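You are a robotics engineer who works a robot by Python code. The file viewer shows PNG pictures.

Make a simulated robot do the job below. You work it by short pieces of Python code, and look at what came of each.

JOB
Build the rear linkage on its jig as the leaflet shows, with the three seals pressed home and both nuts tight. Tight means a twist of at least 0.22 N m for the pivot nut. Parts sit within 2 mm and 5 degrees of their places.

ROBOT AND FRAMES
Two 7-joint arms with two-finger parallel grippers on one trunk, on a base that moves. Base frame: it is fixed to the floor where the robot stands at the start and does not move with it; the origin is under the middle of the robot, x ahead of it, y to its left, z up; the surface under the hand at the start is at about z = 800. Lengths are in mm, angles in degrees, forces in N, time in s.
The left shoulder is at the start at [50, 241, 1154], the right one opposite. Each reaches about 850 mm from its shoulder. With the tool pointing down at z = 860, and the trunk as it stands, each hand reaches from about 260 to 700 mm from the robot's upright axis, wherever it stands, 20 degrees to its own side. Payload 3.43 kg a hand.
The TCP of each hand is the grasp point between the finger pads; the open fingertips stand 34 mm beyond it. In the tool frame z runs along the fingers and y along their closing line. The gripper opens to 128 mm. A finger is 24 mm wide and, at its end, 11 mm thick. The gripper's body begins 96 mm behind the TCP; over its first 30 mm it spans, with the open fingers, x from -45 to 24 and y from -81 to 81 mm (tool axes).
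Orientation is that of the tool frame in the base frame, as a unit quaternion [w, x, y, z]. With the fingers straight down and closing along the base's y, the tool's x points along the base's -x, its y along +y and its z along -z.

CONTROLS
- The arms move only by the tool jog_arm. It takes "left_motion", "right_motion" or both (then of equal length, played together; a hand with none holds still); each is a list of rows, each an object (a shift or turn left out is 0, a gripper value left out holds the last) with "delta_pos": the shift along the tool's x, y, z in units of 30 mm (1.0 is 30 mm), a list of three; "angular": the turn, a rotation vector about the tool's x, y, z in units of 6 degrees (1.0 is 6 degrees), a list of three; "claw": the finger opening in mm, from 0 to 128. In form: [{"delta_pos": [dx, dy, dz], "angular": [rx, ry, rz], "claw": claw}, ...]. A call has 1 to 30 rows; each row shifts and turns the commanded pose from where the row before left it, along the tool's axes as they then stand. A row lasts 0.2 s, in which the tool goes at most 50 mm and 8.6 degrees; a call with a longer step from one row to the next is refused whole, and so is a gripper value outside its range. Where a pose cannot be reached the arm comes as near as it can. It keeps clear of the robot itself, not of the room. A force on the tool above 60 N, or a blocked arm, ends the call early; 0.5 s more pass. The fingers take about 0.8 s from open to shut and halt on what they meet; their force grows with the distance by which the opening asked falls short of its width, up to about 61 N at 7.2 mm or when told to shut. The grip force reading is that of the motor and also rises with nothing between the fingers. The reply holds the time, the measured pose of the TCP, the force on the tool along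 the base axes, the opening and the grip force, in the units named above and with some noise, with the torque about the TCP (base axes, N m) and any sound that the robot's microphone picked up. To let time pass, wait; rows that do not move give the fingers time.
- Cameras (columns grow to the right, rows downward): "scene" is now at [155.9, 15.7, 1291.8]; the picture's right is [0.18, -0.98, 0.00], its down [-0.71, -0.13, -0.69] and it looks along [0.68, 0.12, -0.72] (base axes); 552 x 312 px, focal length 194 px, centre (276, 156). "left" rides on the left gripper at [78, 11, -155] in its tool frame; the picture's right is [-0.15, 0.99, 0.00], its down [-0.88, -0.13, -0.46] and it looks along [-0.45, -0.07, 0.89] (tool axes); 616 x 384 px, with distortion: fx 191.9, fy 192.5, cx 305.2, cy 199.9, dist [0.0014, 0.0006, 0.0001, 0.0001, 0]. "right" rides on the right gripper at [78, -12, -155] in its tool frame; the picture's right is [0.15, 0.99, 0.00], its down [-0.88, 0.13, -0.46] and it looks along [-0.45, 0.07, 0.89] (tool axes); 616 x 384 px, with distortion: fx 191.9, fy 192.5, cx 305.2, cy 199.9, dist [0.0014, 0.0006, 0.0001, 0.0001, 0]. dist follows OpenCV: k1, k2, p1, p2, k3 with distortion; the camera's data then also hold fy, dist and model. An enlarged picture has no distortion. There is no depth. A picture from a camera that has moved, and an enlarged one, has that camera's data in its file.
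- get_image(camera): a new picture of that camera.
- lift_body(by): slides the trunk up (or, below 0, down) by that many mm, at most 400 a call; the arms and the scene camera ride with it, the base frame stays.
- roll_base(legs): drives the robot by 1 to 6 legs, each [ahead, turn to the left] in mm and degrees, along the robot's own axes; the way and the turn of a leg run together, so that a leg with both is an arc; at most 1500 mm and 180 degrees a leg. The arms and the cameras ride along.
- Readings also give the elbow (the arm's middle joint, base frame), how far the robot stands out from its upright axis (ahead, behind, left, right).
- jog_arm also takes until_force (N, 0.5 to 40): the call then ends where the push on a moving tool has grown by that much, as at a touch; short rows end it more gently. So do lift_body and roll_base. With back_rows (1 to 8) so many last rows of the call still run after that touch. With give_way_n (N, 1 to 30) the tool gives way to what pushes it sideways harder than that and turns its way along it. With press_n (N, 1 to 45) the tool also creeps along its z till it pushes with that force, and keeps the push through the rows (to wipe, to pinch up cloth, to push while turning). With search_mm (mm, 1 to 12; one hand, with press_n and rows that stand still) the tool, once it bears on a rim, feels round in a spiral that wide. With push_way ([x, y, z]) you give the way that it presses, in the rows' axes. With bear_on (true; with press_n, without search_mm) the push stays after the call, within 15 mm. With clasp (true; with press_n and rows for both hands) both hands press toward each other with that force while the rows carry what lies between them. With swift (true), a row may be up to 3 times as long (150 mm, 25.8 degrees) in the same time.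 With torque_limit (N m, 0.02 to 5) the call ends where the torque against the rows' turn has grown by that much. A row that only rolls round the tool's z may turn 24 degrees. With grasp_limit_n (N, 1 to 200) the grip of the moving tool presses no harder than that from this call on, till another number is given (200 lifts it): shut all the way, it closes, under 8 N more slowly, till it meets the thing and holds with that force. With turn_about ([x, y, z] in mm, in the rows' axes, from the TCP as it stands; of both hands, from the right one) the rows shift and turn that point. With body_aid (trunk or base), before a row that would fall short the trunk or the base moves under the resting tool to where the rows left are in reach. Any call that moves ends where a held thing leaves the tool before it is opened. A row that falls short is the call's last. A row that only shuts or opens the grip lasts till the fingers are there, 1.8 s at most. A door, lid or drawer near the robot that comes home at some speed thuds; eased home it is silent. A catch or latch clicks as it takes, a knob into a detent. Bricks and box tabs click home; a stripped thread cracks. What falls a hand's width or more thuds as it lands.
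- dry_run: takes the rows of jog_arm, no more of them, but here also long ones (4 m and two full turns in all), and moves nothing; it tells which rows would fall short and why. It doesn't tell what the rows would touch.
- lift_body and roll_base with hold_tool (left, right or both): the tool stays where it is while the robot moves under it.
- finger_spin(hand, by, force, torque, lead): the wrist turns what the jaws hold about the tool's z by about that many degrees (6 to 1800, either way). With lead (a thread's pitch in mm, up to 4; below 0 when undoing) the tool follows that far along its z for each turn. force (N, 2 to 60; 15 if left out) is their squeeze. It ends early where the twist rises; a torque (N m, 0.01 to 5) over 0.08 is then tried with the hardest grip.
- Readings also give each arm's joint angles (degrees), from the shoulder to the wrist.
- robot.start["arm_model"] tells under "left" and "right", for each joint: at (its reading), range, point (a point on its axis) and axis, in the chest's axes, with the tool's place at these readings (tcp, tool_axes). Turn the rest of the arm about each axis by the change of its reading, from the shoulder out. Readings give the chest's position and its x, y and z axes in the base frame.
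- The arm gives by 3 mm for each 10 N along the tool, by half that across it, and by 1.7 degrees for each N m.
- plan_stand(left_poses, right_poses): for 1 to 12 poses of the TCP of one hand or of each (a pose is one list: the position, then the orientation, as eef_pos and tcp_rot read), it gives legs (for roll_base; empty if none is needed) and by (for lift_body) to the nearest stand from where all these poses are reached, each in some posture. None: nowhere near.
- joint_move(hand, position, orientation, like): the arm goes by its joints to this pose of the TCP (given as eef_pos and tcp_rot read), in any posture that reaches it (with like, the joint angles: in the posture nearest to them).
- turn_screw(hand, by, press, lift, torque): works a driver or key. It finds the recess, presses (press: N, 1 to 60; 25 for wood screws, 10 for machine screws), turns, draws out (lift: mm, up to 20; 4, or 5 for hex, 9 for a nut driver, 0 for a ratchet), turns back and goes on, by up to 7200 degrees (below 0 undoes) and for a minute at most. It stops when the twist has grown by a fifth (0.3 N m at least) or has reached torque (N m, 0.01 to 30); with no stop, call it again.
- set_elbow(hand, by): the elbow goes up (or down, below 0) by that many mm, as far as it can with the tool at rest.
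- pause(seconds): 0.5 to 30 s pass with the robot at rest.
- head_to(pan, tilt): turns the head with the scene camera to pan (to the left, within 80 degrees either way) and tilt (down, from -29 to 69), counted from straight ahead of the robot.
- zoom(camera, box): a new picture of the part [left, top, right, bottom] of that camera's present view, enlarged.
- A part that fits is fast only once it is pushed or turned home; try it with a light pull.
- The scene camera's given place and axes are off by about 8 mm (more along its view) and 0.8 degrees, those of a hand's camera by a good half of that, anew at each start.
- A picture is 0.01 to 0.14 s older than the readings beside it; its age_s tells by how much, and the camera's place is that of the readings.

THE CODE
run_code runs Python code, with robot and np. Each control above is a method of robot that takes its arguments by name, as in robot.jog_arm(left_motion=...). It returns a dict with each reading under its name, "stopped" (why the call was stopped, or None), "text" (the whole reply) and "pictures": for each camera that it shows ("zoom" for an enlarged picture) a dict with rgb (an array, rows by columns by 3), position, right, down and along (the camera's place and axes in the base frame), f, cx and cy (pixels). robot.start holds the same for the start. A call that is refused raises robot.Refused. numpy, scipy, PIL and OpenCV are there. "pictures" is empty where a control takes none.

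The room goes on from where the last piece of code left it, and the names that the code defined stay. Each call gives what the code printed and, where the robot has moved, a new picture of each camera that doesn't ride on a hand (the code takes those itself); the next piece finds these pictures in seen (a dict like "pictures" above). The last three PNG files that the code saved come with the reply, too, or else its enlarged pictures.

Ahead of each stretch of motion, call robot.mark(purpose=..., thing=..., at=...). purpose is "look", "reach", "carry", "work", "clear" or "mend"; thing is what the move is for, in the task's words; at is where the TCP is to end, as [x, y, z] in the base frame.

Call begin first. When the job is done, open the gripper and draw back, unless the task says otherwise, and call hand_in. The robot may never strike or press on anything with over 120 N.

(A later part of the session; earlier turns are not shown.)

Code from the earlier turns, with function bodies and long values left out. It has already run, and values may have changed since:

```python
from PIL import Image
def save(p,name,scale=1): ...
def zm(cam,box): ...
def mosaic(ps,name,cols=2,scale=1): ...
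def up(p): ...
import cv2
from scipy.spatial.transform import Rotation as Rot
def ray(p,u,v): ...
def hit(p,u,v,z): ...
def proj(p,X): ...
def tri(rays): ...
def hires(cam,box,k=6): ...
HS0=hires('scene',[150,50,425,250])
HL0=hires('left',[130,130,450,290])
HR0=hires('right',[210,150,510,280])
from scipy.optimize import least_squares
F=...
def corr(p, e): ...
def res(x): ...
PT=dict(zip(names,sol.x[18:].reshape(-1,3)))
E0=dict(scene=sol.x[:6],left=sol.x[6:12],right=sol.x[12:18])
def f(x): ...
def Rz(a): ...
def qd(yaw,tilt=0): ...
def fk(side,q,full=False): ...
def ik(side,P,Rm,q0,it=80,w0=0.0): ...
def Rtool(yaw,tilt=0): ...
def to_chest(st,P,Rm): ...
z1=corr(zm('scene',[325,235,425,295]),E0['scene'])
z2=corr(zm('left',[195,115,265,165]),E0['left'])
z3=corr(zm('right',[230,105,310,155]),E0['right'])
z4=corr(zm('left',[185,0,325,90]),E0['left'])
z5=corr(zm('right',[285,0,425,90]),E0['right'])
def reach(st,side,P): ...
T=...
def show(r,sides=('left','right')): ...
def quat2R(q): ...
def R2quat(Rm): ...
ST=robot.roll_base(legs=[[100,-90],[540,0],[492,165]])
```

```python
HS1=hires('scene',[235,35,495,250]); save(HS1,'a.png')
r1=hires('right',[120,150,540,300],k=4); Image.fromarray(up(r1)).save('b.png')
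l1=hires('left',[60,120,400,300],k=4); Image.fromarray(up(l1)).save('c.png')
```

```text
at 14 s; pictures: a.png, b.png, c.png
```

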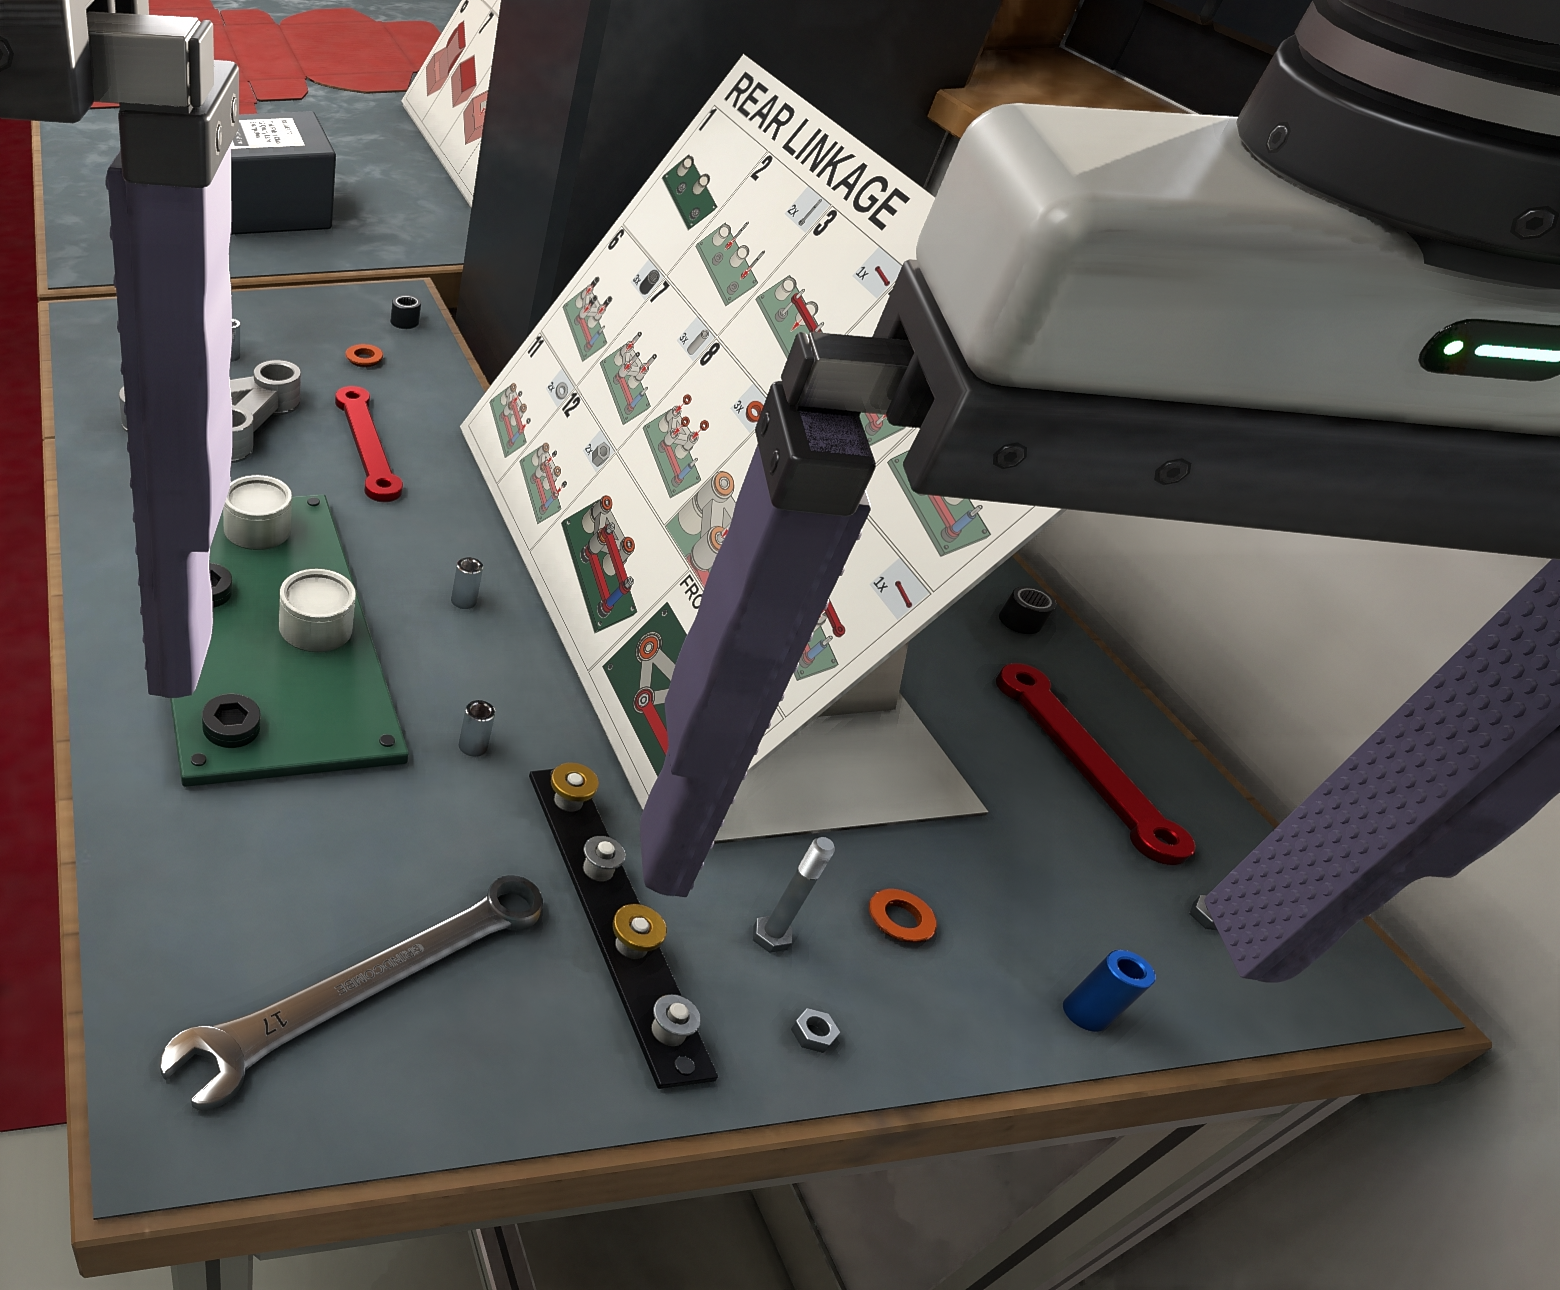

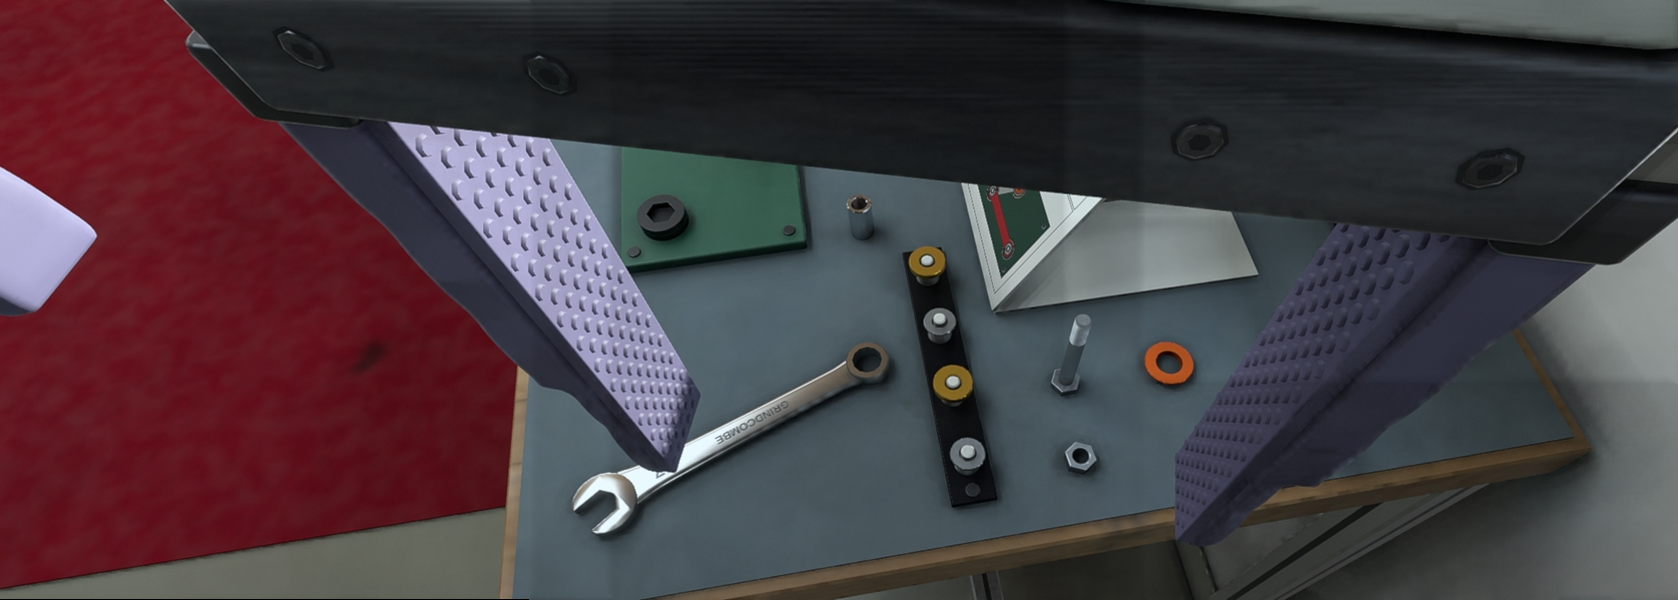

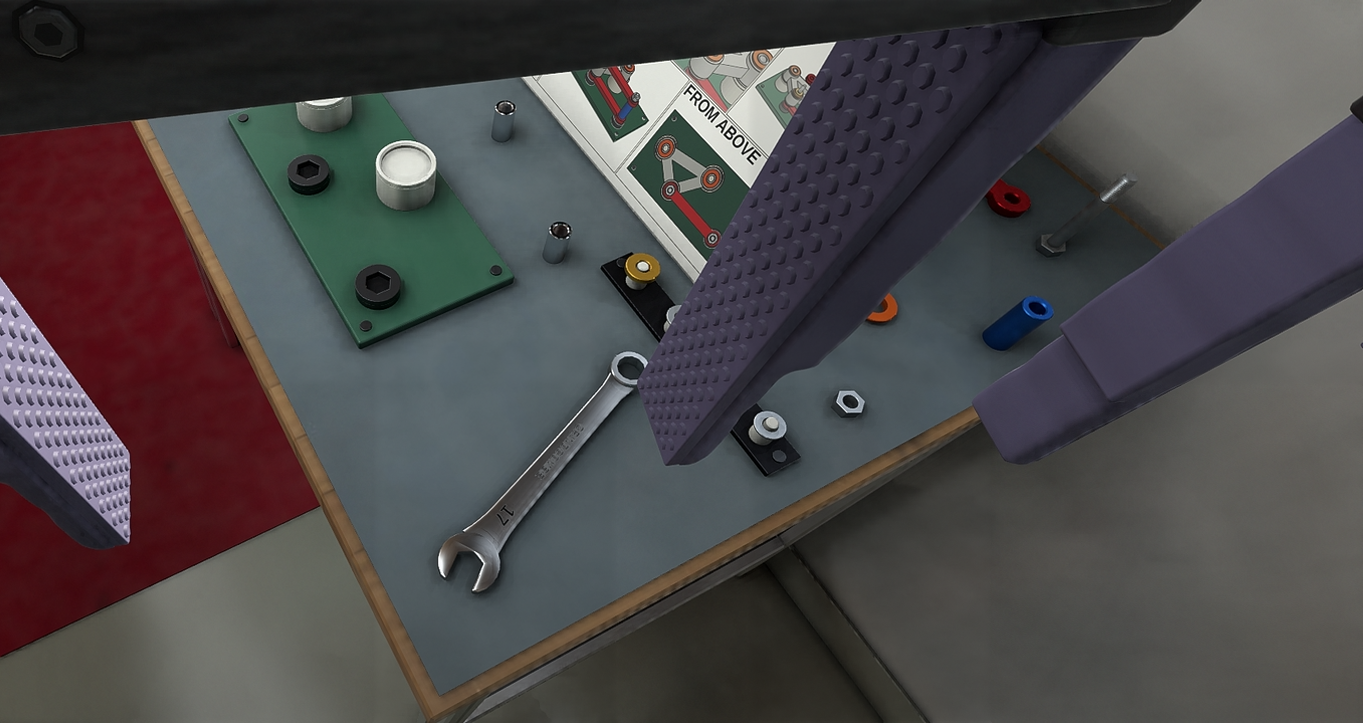

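```python
VIEWS={}; OBS={}
def addview(name,p,cam,stand,obs,flip=False):
    VIEWS[name]=dict(p=p,cam=cam,stand=stand)
    H,W=p['rgb'].shape[:2]
    for n,(u,v) in obs.items():
        OBS.setdefault(n,{})[name]=((W-1-u+.5,H-1-v+.5) if flip else (u+.5,v+.5))
addview('S0',HS0,'scene',0,dict({n:F[n]['S'] for n in F if 'S' in F[n]},nut1=(1359,593),bolt2=(1268,291),leafTL=(506,29)))
addview('L0',HL0,'left',0,dict({n:F[n]['L'] for n in F if 'L' in F[n]},bolt1=(484,915),seal2=(581,893)))
addview('R0',HR0,'right',0,{n:F[n]['R'] for n in F if 'R' in F[n]})
addview('S1',HS1,'scene',1,dict(scFR=(199,760),scRR=(387,741),scRL=(313,501),hexR=(231,713),nestR=(317,593),nestL=(258,496),sl3=(479,710),sl2=(469,566),gold1=(574,779),wash1=(606,848),gold2=(640,925),wash2=(679,1011),rkC=(276,372),seal=(364,353),lk1=(352,395),lk2=(383,483),bear=(405,301),leafBL=(461,427),ring=(516,898),nut1=(818,1023),seal2=(903,912),bolt1=(822,846),spacer=(1131,966),l2b=(1165,836),leafTL=(743,55)))
addview('R1',r1,'right',1,dict(scFR=(634,252),scRR=(789,231),hexR=(661,212),sl3=(859,203),gold1=(927,260),wash1=(939,319),gold2=(953,382),wash2=(968,452),ring=(867,361),nut1=(1080,456),seal2=(1169,361),bolt1=(1082,321)),True)
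addview('L1',l1,'left',1,dict(scFR=(366,326),scRR=(496,271),scFL=(243,118),hexR=(377,280),hexL=(308,169),nestR=(406,159),sl3=(560,228),sl2=(505,106),gold1=(642,266),wash2=(771,423),nut1=(849,400),spacer=(1038,308),bolt2=(1127,180),l2b=(1009,199),ring=(628,367)),True)
CAL=dict(scene=np.zeros(6),left=np.zeros(6),right=np.zeros(6)); STE={0:np.zeros(3)}
def standcorr(q,s):
    Rb=Rz(s[2]).as_matrix(); c=np.array([500,0,0.]); q=dict(q)
    q['position']=Rb@(q['position']-c)+c+[s[0],s[1],0]
    for k in ('right','down','along'): q[k]=Rb@q[k]
    return q
def BA(verbose=True,ssig=(5,5,.5)):
    global PT
    names=[n for n in OBS if len(OBS[n])>=2]; vs=list(VIEWS); sts=sorted({v['stand'] for v in VIEWS.values()}-{0})
    X0=np.array([tri([ray(VIEWS[v]['p'],*uv) for v,uv in OBS[n].items()])[0] for n in names])
    idx={v:([i for i,n in enumerate(names) if v in OBS[n]],np.array([OBS[n][v] for n in names if v in OBS[n]])) for v in vs}
    a=18+3*len(sts); b=a+6*len(vs)
    def cams(x):
        C=dict(scene=x[:6],left=x[6:12],right=x[12:18]); S={0:np.zeros(3)}; S.update({s:x[18+3*i:21+3*i] for i,s in enumerate(sts)})
        return C,S,{v:standcorr(corr(VIEWS[v]['p'],C[VIEWS[v]['cam']]+x[a+6*i:a+6*i+6]),S[VIEWS[v]['stand']]) for i,v in enumerate(vs)}
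    def res(x):
        C,S,Q=cams(x); X=x[b:].reshape(-1,3)
        r=[(proj(Q[v],X[idx[v][0]])-idx[v][1]).ravel()/0.8 for v in vs if len(idx[v][0])]
        r+=[C['scene']/[5,5,8,.5,.5,.5],C['left']/[3,3,4,.3,.3,.3],C['right']/[3,3,4,.3,.3,.3]]+[S[s]/ssig for s in sts]+[x[a:b]/np.tile([.3,.3,.3,.05,.05,.05],len(vs))]
        return np.concatenate(r)
    sol=least_squares(res,np.r_[np.zeros(b),X0.ravel()],loss='soft_l1',f_scale=2)
    C,S,Q=cams(sol.x); CAL.update(C); STE.update(S); PT=dict(zip(names,sol.x[b:].reshape(-1,3)))
    for i,v in enumerate(vs):
        VIEWS[v]['q']=Q[v]
        if verbose and len(idx[v][0]):
            e=proj(Q[v],sol.x[b:].reshape(-1,3)[idx[v][0]])-idx[v][1]; print(v,'rms %.2f'%np.sqrt((e**2).mean()),names[idx[v][0][np.abs(e).max(1).argmax()]],'%.1f'%np.abs(e).max(),sol.x[a+6*i:a+6*i+6])
    sd=np.sqrt(np.diag(np.linalg.pinv(sol.jac.T@sol.jac)))
    print('CAL',CAL,'\nsd',sd[:18],'\nSTE',STE)
BA()
for n in PT: print(n,PT[n])
q=VIEWS['S1']['q']
print('l2a',hit(q,1024,679,PT['l2b'][2]),'bear2',hit(q,1033,598,PT['bear'][2]))
```

```text
S0 rms 0.60 ring 1.8 [-0.09 -0.02  0.05  0.   -0.02 -0.05]
L0 rms 1.04 seal2 4.2 [ 0.15  0.2   0.11 -0.05  0.07 -0.01]
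R0 rms 0.56 hexR 1.5 [-0.19 -0.27 -0.16  0.05 -0.03  0.03]
S1 rms 0.43 nut1 1.4 [ 0.09  0.01 -0.06 -0.    0.03  0.05]
R1 rms 0.55 nut1 1.6 [ 0.16  0.29  0.15 -0.05  0.04 -0.03]
L1 rms 0.93 nestR 2.6 [-0.13 -0.21 -0.08  0.04 -0.05  0.01]
CAL {'scene': array([  0.49,  -2.74, -16.63,   0.3 ,   0.12,  -0.21]), 'left': array([ 2.61, -1.08, 10.24, -0.25,  0.35,  0.05]), 'right': array([-2.47,  1.43, -2.49, -0.  ,  0.21,  0.26])} 
sd [2.21 2.41 4.04 0.11 0.16 0.16 2.51 2.17 3.74 0.14 0.15 0.18 2.39 2.2  3.54 0.15 0.13 0.19] 
STE {0: array([0., 0., 0.]), 1: array([-1.91,  3.41,  0.11])}
scFR [436.64 -68.85 816.03]
scFL [424.63 168.16 815.65]
scRR [546.17 -63.22 815.8 ]
scRL [533.31 173.71 816.75]
hexR [457.25 -43.54 826.19]
hexL [451.35  80.65 824.71]
nestR [517.6   39.83 843.23]
nestL [490.59 145.6  842.99]
sl3 [597.78 -61.7  835.79]
sl2 [621.1   68.77 835.23]
sl1 [491.43 404.83 835.68]
gold1 [ 639.98 -111.88  829.29]
gold2 [ 645.51 -207.21  828.53]
wash2 [ 648.28 -254.94  828.1 ]
rkA [415.75 304.88 833.15]
rkB [478.54 262.13 833.4 ]
rkC [522.86 327.87 832.45]
seal [605.16 390.56 812.17]
lk1 [584.07 321.91 812.69]
lk2 [587.98 196.75 812.84]
bear [650.59 453.9  825.97]
leafBL [663.58 272.38 809.42]
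leafBR [ 679.37 -144.98  812.44]
ring [ 592.86 -177.35  815.91]
nut1 [ 718.3  -259.07  812.86]
bolt2 [ 953.5  -211.65  879.12]
leafTL [ 811.86  278.92 1068.99]
wash1 [ 642.64 -159.51  828.61]
bolt1 [ 719.55 -205.08  880.69]
seal2 [ 788.58 -201.63  813.37]
spacer [ 851.83 -261.46  849.38]
l2b [ 956.45 -164.33  810.98]
l2a [947.92 -39.39 810.98] bear2 [979.28  17.8  825.97]
at 14 s; pictures: none, as the robot has not moved
```

```python
q0=VIEWS['S0']['q']; q1=VIEWS['S1']['q']
ey=PT['scFL']+PT['scRL']-PT['scFR']-PT['scRR']; ey[2]=0; ey/=np.linalg.norm(ey); ex=np.cross(ey,[0,0,1]); print('bench axes',ex,ey,np.degrees(np.arctan2(ex[1],ex[0])))
def line2(rs):
    rr=[]
    for o,d in rs:
        o=o-ey*(o@ey); d=d-ey*(d@ey); rr.append((o,d/np.linalg.norm(d)))
    return tri(rr)
for a_,b_ in [((1300,72),(929,119)),((1300,33),(936,91))]:
    X,e=line2([ray(q0,*a_),ray(q1,*b_)]); print('sill',X,X@ex)
ZT=806
for uv in [(1490,1043),(1020,548),(75,1246),(987,811),(720,841),(895,708),(835,712)]: X=hit(q1,*uv,ZT); print(uv,X,'u %.0f v %.0f'%(X@ex,X@ey))
for n in ('leafTL','leafBL','leafBR','bolt2','l2b','spacer'): print(n,'u %.0f v %.0f'%(PT[n]@ex,PT[n]@ey))
print('column',hit(q0,460,503,ZT))
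w=hires('scene',[380,0,552,312],k=3); save(w,'a.png')
w2=hires('right',[0,60,260,330],k=3); Image.fromarray(up(w2)).save('b.png')
```

```text
bench axes [ 1.    0.05 -0.  ] [-0.05  1.    0.  ] 3.0047957710834896
sill [1025.46   53.83  998.34] 1026.8731060293364
sill [ 973.56   51.1  1039.9 ] 974.898920961609
(1490, 1043) [1037.01 -291.98  806.  ] u 1020 v -346
(1020, 548) [1023.66   92.83  806.  ] u 1027 v 39
(75, 1246) [ 369.16 -328.3   806.  ] u 351 v -347
(987, 811) [ 873.76 -134.91  806.  ] u 865 v -181
(720, 841) [ 716.79 -142.98  806.  ] u 708 v -180
(895, 708) [860.78 -52.42 806.  ] u 857 v -97
(835, 712) [822.86 -52.66 806.  ] u 819 v -96
leafTL u 825 v 236
leafBL u 677 v 237
leafBR u 671 v -180
bolt2 u 941 v -261
l2b u 947 v -214
spacer u 837 v -306
column [703.75 315.71 806.  ]
at 14 s; pictures: a.png, b.png
```

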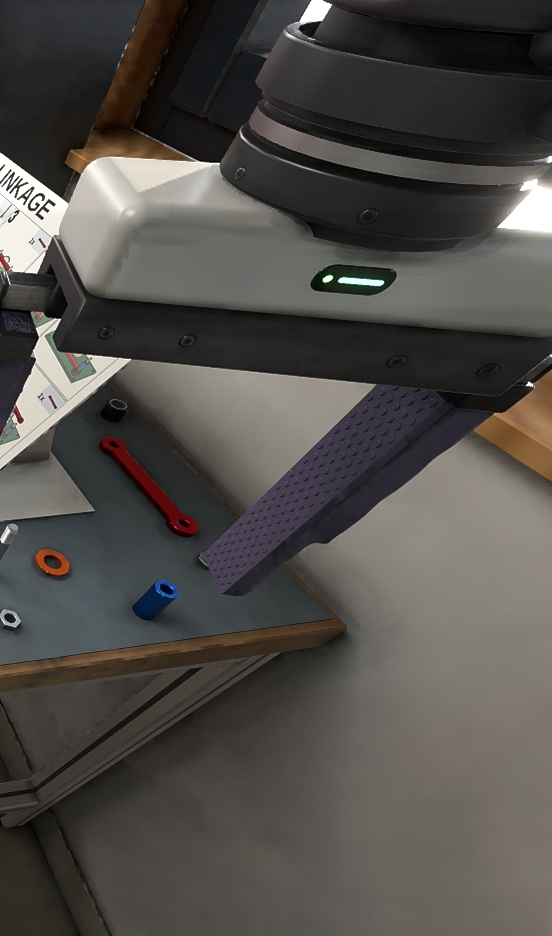

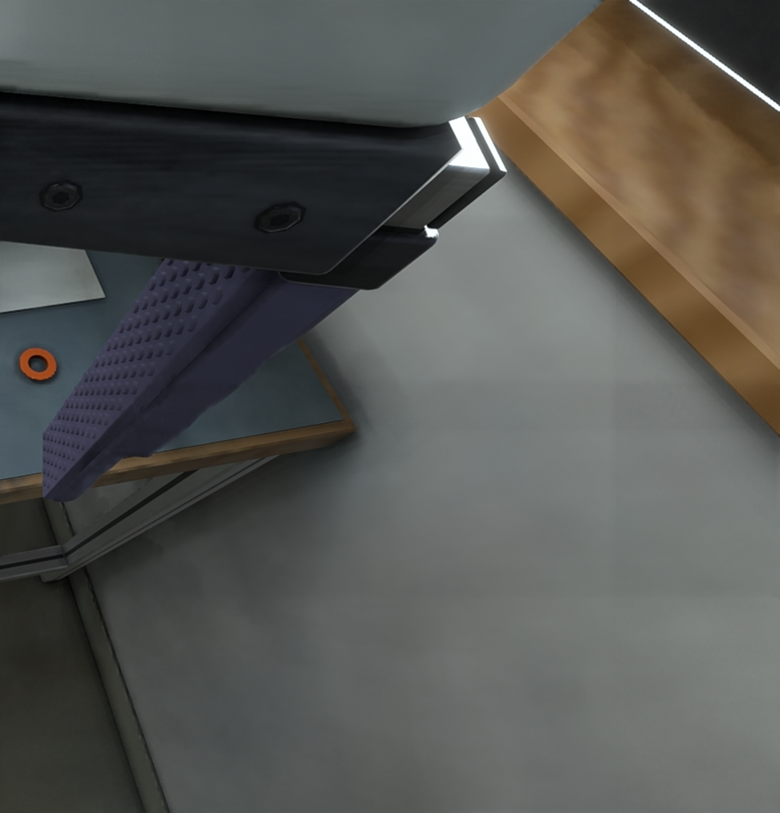

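```python
def cal(p,cam,stand=None):
    q=corr(p,CAL[cam]); q['cam']=cam
    return standcorr(q,STE[STAND if stand is None else stand])
STAND=1
qw=cal(w2,'right'); H,W=w2['rgb'].shape[:2]; qs=cal(w,'scene')
for nm,a_,bs,cs in [('low',(1300,72),[(560,205),(770,425)],[(500,447)]),('top',(1300,33),[(560,155),(770,370)],[(530,425)])]:
    for b_ in bs:
        X,e=line2([ray(q0,*a_),ray(qw,W-b_[0],H-b_[1])]); print(nm,X,X@ex)
    X,e=line2([ray(qs,*cs[0]),ray(qw,W-bs[0][0],H-bs[0][1])]); print(nm,'b',X,X@ex)
```

```text
low [1028.01   53.96  997.45] 1029.426968024736
low [1021.63   53.63  999.68] 1023.0339309465842
low b [1015.69   53.32 1004.53] 1017.0850243693704
top [ 985.82   51.75 1035.96] 987.1805453175486
top [ 973.47   51.1  1039.93] 974.8101356174301
top b [ 938.14   49.24 1061.64] 939.4288773231156
at 14 s; pictures: none, as the robot has not moved
```

```python
from scipy.spatial.transform import Slerp
def pose(side,r=None):
    r=r or ST
    return np.array(r[side+'_eef_pos'],float),quat2R(r[side+'_tcp_rot'])
def dense(p0,R0,wps,blend=40):
    # wps: (P,R or None,claw or None); polyline with rounded corners
    Ps=[np.array(p0,float)]+[np.array(w[0],float) for w in wps]
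    Rs=[R0]
    for w in wps: Rs.append(Rs[-1] if len(w)<2 or w[1] is None else w[1])
    n=len(Ps)-1; S=np.linspace(0,n,n*200+1)
    i=np.minimum(S.astype(int),n-1); t=S-i; Ps=np.array(Ps)
    P=Ps[i]*(1-t)[:,None]+Ps[i+1]*t[:,None]
    Ls=np.linalg.norm(np.diff(Ps,axis=0),axis=1)
    for k in range(1,n):
        if min(Ls[k-1],Ls[k])<1e-6: continue
        b=min(blend,0.45*Ls[k-1],0.45*Ls[k]); s0=k-b/Ls[k-1]; s1=k+b/Ls[k]
        A=Ps[k]+(Ps[k-1]-Ps[k])*b/Ls[k-1]; B=Ps[k]+(Ps[k+1]-Ps[k])*b/Ls[k]
        m=(S>s0)&(S<s1); u=np.where(S[m]<k,0.5*(S[m]-s0)/(k-s0),0.5+0.5*(S[m]-k)/(s1-k))[:,None]
        P[m]=(1-u)**2*A+2*u*(1-u)*Ps[k]+u*u*B
    Rr=Slerp(np.arange(n+1),Rot.from_matrix(np.array(Rs)))(S)
    return S,P,Rr
def plan(side,wps,v=36,w=7.5,blend=40,n=None,start=None,ease=True):
    p0,R0=start or pose(side)
    S,P,Rr=dense(p0,R0,wps,blend)
    dl=np.linalg.norm(np.diff(P,axis=0),axis=1); da=np.degrees((Rr[:-1].inv()*Rr[1:]).magnitude())
    seg=np.minimum(S[:-1].astype(int),len(wps)-1)
    vs=np.array([(wp[3] if len(wp)>3 and wp[3] else v) for wp in wps])[seg]
    T=np.r_[0,np.cumsum(np.maximum(np.maximum(dl/vs,da/w),1e-9))]
    N=max(1,int(np.ceil(T[-1]+(1.6 if ease and T[-1]>1 else 0)-1e-6)))
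    if n: N=max(N,n)
    wt=np.ones(N)
    if ease and N>=3:
        wt[0]=0.5; wt[-1]=0.35
        if N>=5: wt[-2]=0.7
    ss=np.interp(np.cumsum(wt)/wt.sum()*T[-1],T,S); ss[-1]=S[-1]
    Pk=np.stack([np.interp(ss,S,P[:,j]) for j in range(3)],1); Rk=Slerp(S,Rr)(ss).as_matrix()
    rows=[]; pp,Rp=p0,R0; last=None
    for k in range(N):
        row=dict(delta_pos=(Rp.T@(Pk[k]-pp)/30).tolist(),angular=(np.degrees(Rot.from_matrix(Rp.T@Rk[k]).as_rotvec())/6).tolist())
        j=min(int(np.ceil(ss[k]-1e-9))-1,len(wps)-1)
        cl=[wp[2] for wp in wps[:j+1] if len(wp)>2 and wp[2] is not None]
        if cl and cl[-1]!=last: row['claw']=float(cl[-1]); last=cl[-1]
        rows.append(row); pp,Rp=Pk[k],Rk[k]
    return rows,Pk,Rk
def sim(side,Pk,Rk,r=None,q=None,every=3):
    r=r or ST; q=np.array(r[side+'_joint angles'] if q is None else q); C=np.array(r['chest position']); A=np.array(r['chest axes']).T
    for k,(p,Rm) in enumerate(zip(Pk,Rk)):
        q,e=ik(side,A.T@(p-C),A.T@Rm,q); pts=fk(side,q,True)[2]
        if k%every==0 or k==len(Pk)-1 or e>1: print('  ',k,np.round(p),'q',np.round(q),'err %.1f'%e,'elbow',np.round(C+A@pts[3]))
    return q
rows,Pk,Rk=plan('right',[([915,-235,1010],Rtool(15),40)])
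print(len(rows)); sim('right',Pk,Rk)
d=robot.dry_run(right_motion=rows); print(d)
```

```text
11
   0 [ 632. -353. 1090.] q [ 97.  36. -64. 114. -71. 115. -94.] err 0.0 elbow [ 874. -473. 1193.]
   3 [ 726. -314. 1063.] q [ 93.  47. -66. 106. -80. 114. -97.] err 0.0 elbow [ 909. -517. 1173.]
   6 [ 820. -275. 1037.] q [ 91.  51. -69.  91. -89. 111. -99.] err 0.0 elbow [ 920. -536. 1163.]
   9 [ 904. -240. 1013.] q [  90.   49.  -71.   71.  -96.  108. -101.] err 0.0 elbow [ 915. -527. 1160.]
   10 [ 915. -235. 1010.] q [  90.   48.  -72.   68.  -97.  107. -101.] err 0.0 elbow [ 913. -523. 1160.]
{'stopped': None, 'text': 'every row is in reach', 'every row is in reach': '', 'pictures': {}}
at 14 s; pictures: scene
```

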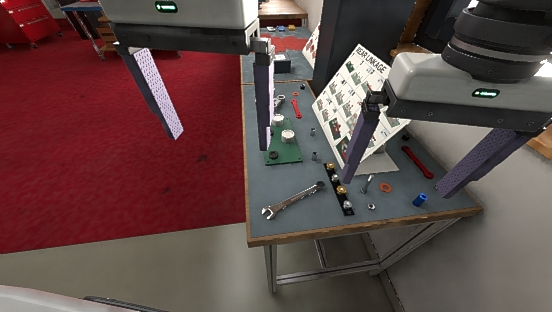

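```python
CMD={}
def go(side,wps,verbose=True,v=36,w=7.5,blend=40,n=None,start=None,ease=True,**kw):
    global ST
    rows,Pk,Rk=plan(side,wps,v=v,w=w,blend=blend,n=n,start=start,ease=ease)
    for i in range(0,len(rows),30):
        ST=robot.jog_arm(**{side+'_motion':rows[i:i+30]},**kw)
        if ST['stopped']: break
    CMD[side]=(Pk[-1],Rk[-1])
    if verbose:
        show(ST,(side,)); p,Rm=pose(side); print('   err',p-Pk[-1],np.degrees(Rot.from_matrix(Rm@Rk[-1].T).as_rotvec()))
    return ST
robot.mark(purpose='reach',thing='far bolt',at=[915,-235,1010])
go('right',[([915,-235,1010],Rtool(15),40)])
print(ST['pictures'].keys())
g=hires('right',[0,0,616,384],k=2.5); Image.fromarray(up(g)).save('a.png')
```

```text
t 16.5 stopped: None base [398.9, -664.1, 74.2] chest z 1152.0
  right [ 915.7 -235.2 1008.5] yaw 14.7 z-axis [-0.001, -0.004, -1.0] F [-0.5, 0.4, -1.2] T [-0.01, -0.01, 0.01] w 40.0 g 0.1 elb [914.2, -533.5, 1192.0] q [101.2, 49.3, -91.3, 68.1, -85.8, 99.6, -101.1]
  >> ["right joints allow a turn about the tool's z of: [270.0, -70.0]"]
   err [ 0.7 -0.2 -1.5] [-0.24  0.08 -0.3 ]
dict_keys([])
at 16 s; pictures: scene, a.png
```

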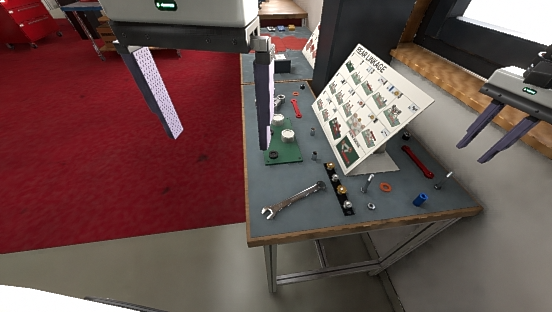

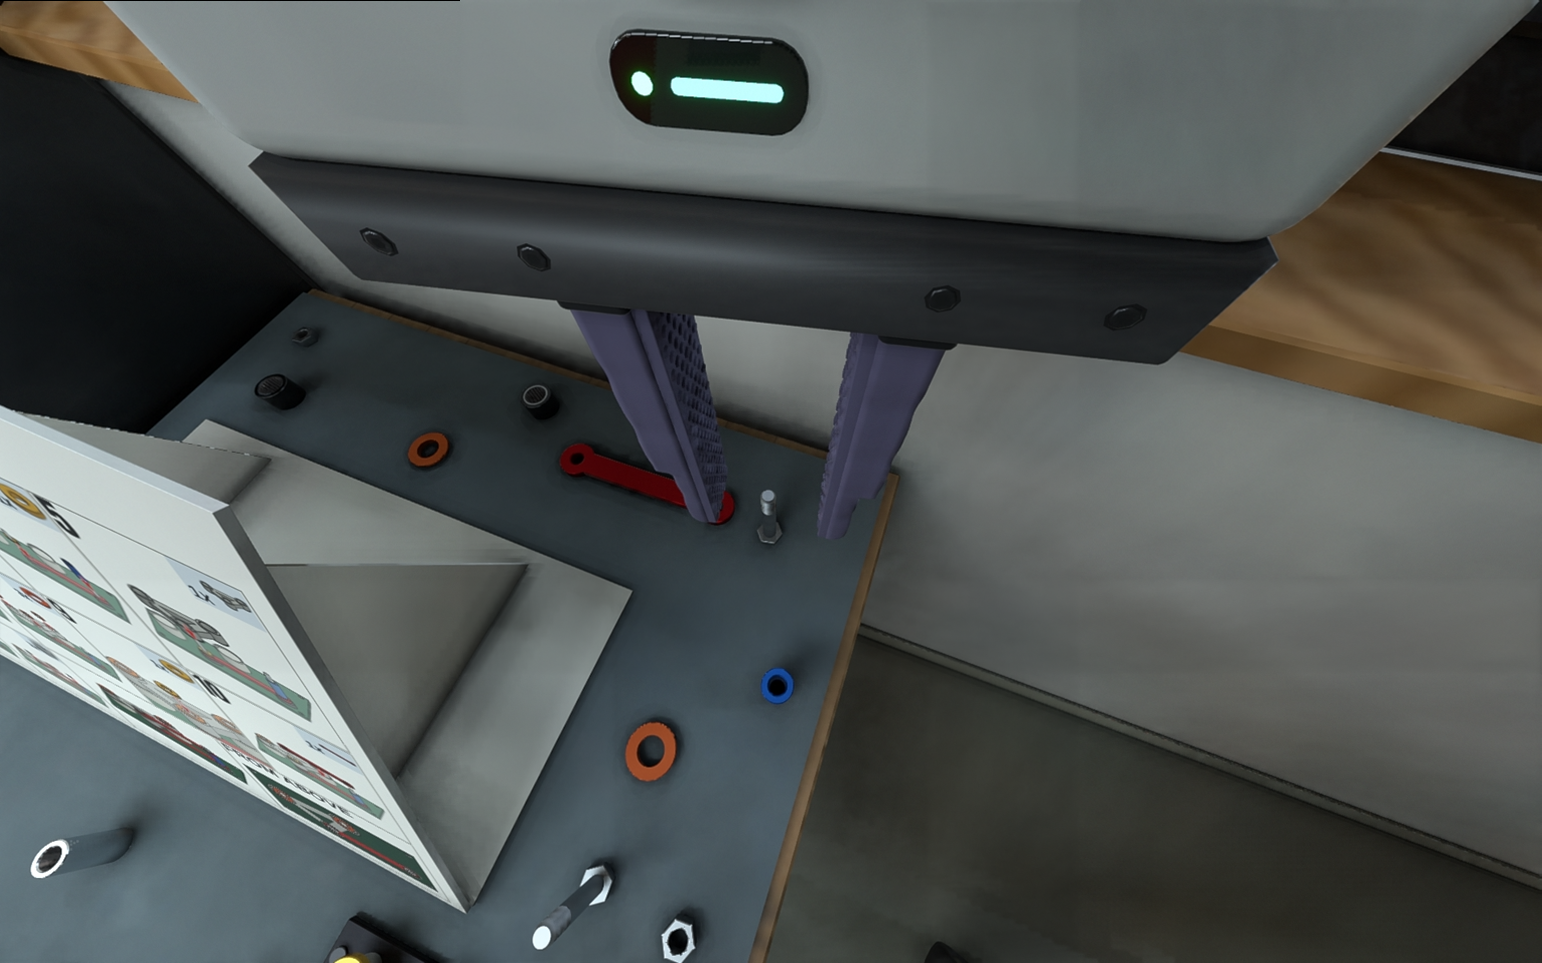

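```python
HR2=hires('right',[255,0,545,270]); print(HR2['rgb'].shape); Image.fromarray(up(HR2)).save('a.png')
HS2=hires('scene',[330,30,552,230]); save(HS2,'b.png')
qg=cal(g,'right'); H,W=g['rgb'].shape[:2]
for n,uv,z in [('nut2',(303,334),814),('bear3',(270,387),826),('seal3',(427,449),812),('bear2',(536,395),826),('l2a',(576,459),812),('corner',(310,290),806),('col',(145,430),806),('base',(208,420),808),('base2',(632,591),808)]:
    X=hit(qg,W-uv[0],H-uv[1],z); print(n,X,'u %.0f v %.0f'%(X@ex,X@ey))
for nm,a_,bs in [('low',(1300,72),[(1200,356),(1535,441),(100,78)]),('top',(1300,33),[(1220,327),(1535,402),(100,45)])]:
    for b_ in bs:
        X,e=line2([ray(q0,*a_),ray(qg,W-b_[0],H-b_[1])]); print(nm,X,X@ex)
```

```text
(1612, 1735, 3)
nut2 [959.16 277.12 814.  ] u 972 v 226
bear3 [899.88 237.19 826.  ] u 911 v 190
seal3 [907.49  83.76 812.  ] u 911 v 36
bear2 [983.1   21.04 826.  ] u 983 v -31
l2a [948.57 -36.45 812.  ] u 945 v -86
corner [1008.3  330.   806. ] u 1024 v 277
col [826.95 328.6  806.  ] u 843 v 285
base [855.7  284.15 808.  ] u 869 v 239
base2 [ 873.53 -133.86  808.  ] u 865 v -179
low [1021.12   53.6   999.86] 1022.5219026058235
low [1020.72   53.58 1000.  ] 1022.1212255289512
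low [1021.64   53.63  999.68] 1023.045115513192
top [1003.11   52.65 1030.4 ] 1004.490506436991
top [1004.16   52.71 1030.06] 1005.5396109969661
top [1018.42   53.46 1025.47] 1019.8225063262635
at 16 s; pictures: a.png, b.png
```

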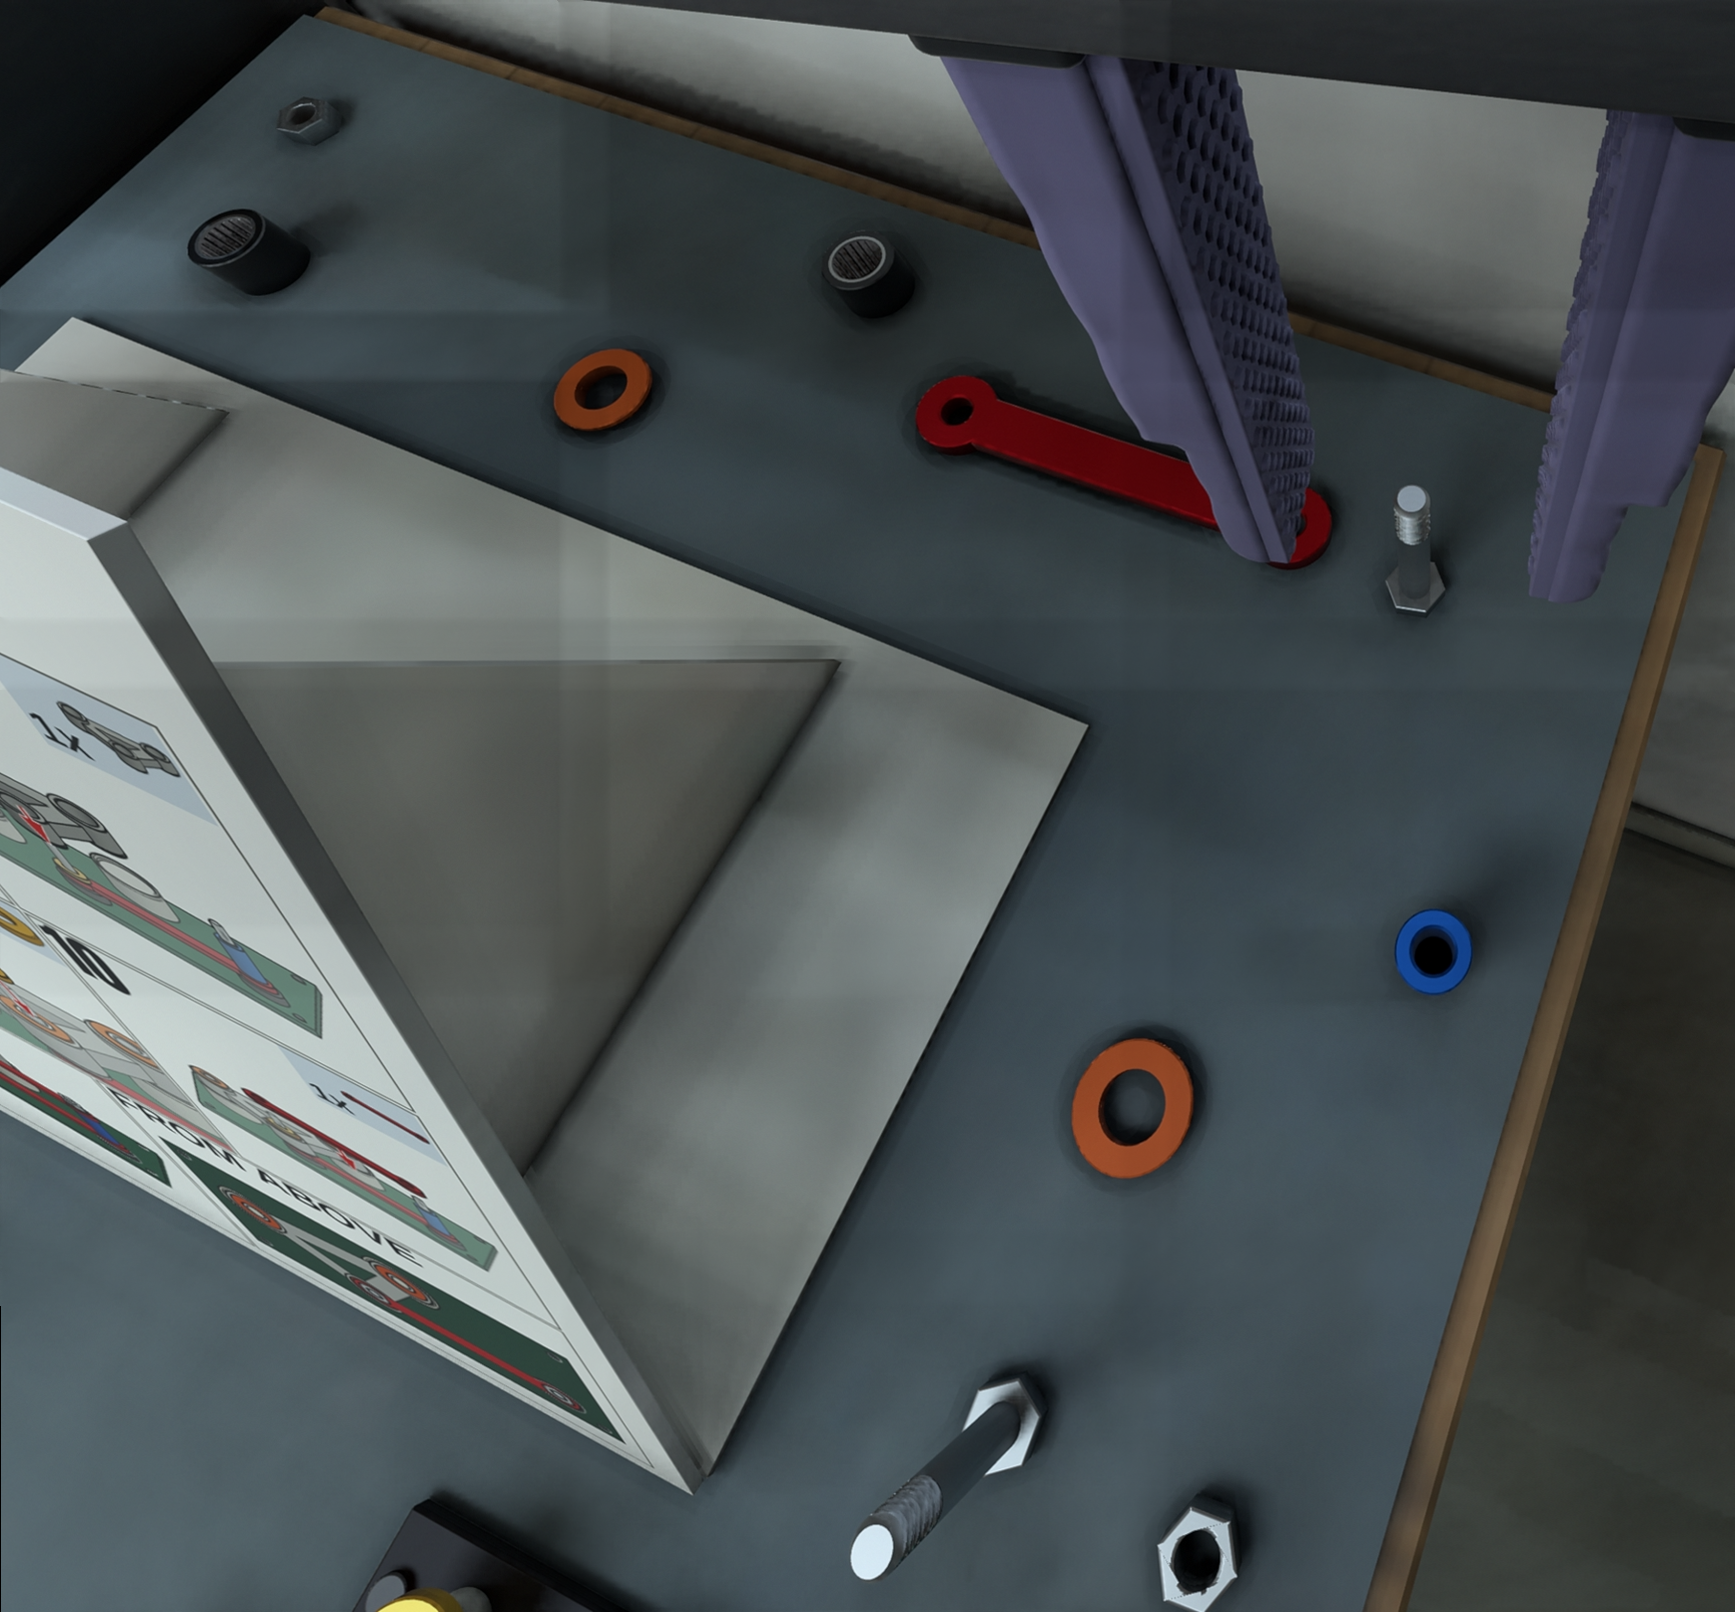

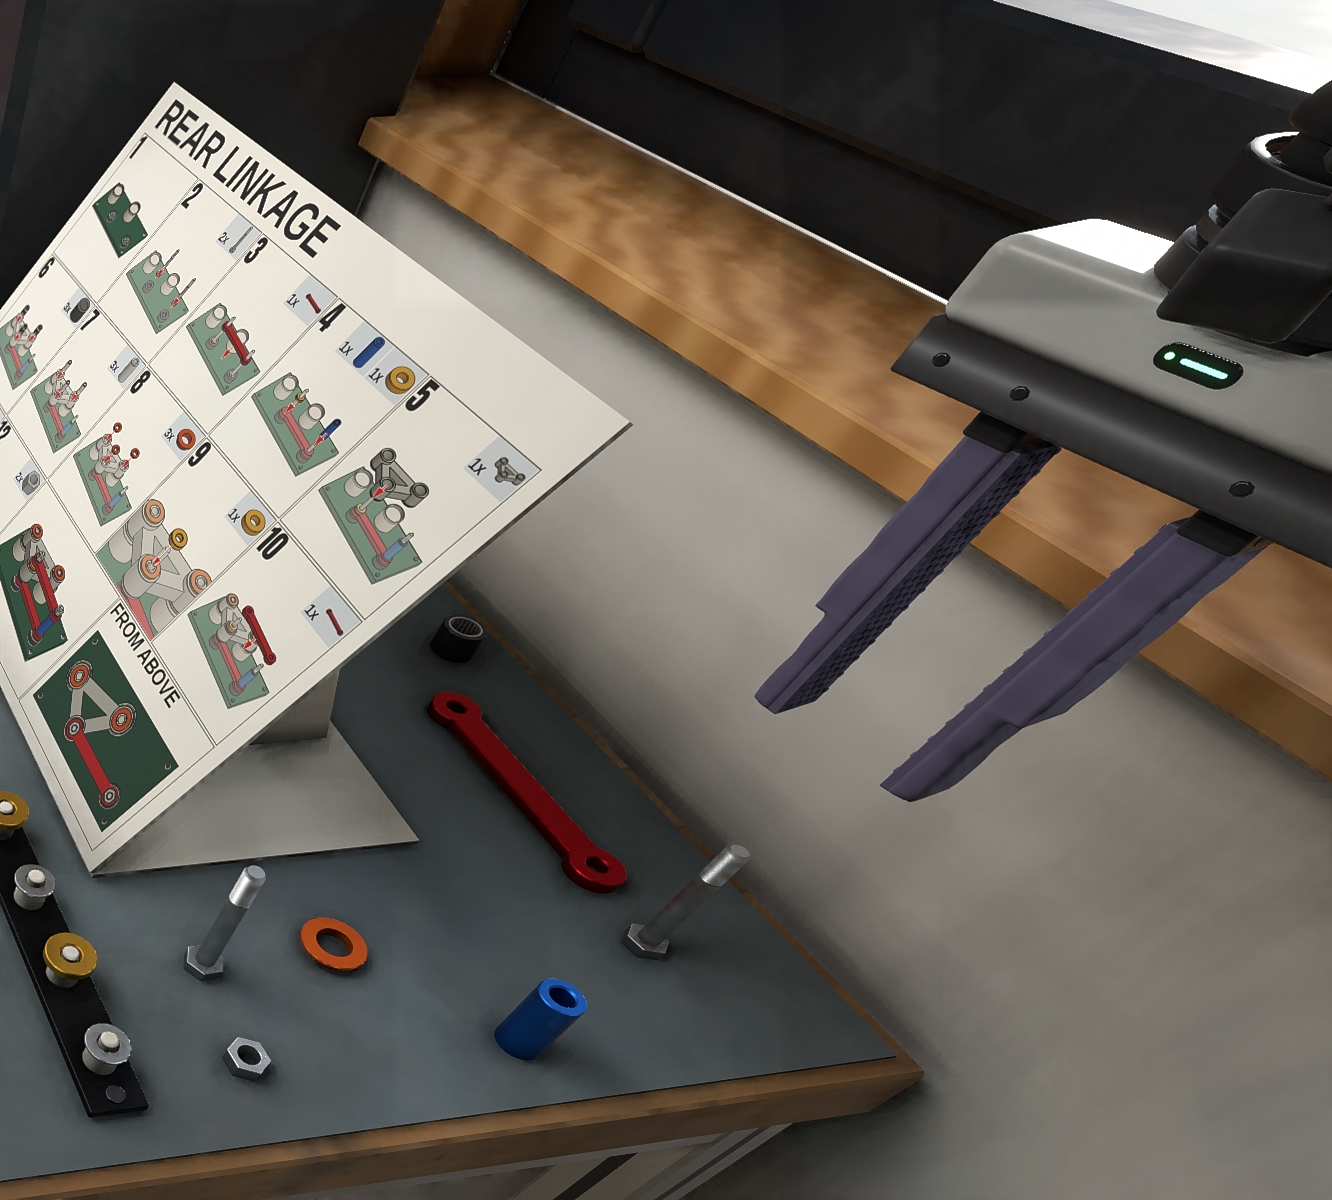

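```python
def crop(p,uv,r=60,s=4,flip=False,marks=()):
    im=np.asarray(p['rgb']); H,W=im.shape[:2]
    if flip: im=im[::-1,::-1]
    u,v=int(uv[0]),int(uv[1]); pad=cv2.copyMakeBorder(np.ascontiguousarray(im),r,r,r,r,cv2.BORDER_CONSTANT)
    c=pad[v:v+2*r,u:u+2*r].astype(np.float32); c=(255*(c/255)**0.7).astype('uint8')
    c=cv2.resize(c,None,fx=s,fy=s,interpolation=cv2.INTER_CUBIC)
    for k in range(-r,r):
        if (u+k)%20==0: x=int((k+r+.5)*s); cv2.line(c,(x,0),(x,8),(255,255,0),1); cv2.putText(c,str(u+k),(x-14,20),0,0.4,(255,255,0),1)
        if (v+k)%20==0: y=int((k+r+.5)*s); cv2.line(c,(0,y),(8,y),(255,255,0),1); cv2.putText(c,str(v+k),(10,y+4),0,0.4,(255,255,0),1)
    for m in marks: cv2.drawMarker(c,(int((m[0]-u+r+.5)*s),int((m[1]-v+r+.5)*s)),(0,255,0),cv2.MARKER_CROSS,9,1)
    return c
mosaic([crop(HR0,(200,150),100,3,marks=[(213,90),(214,218)]),crop(HR0,(960,250),100,3,marks=[(963,192),(926,305)]),crop(HR2,(1280,500),100,3,True,[(1290,561),(1312,470)]),crop(HR2,(1560,540),100,3,True,[(1530,595)]),crop(HL0,(630,390),100,3,marks=[(626,325),(666,450)]),crop(HL0,(1450,275),100,3,marks=[(1427,208),(1426,340)])],'a.png',3)
q2=cal(HS2,'scene'); X=hit(q2,700,175,1028); print('window',X@ex)
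```

```text
window 1155.1711734523835
at 16 s; pictures: a.png
```

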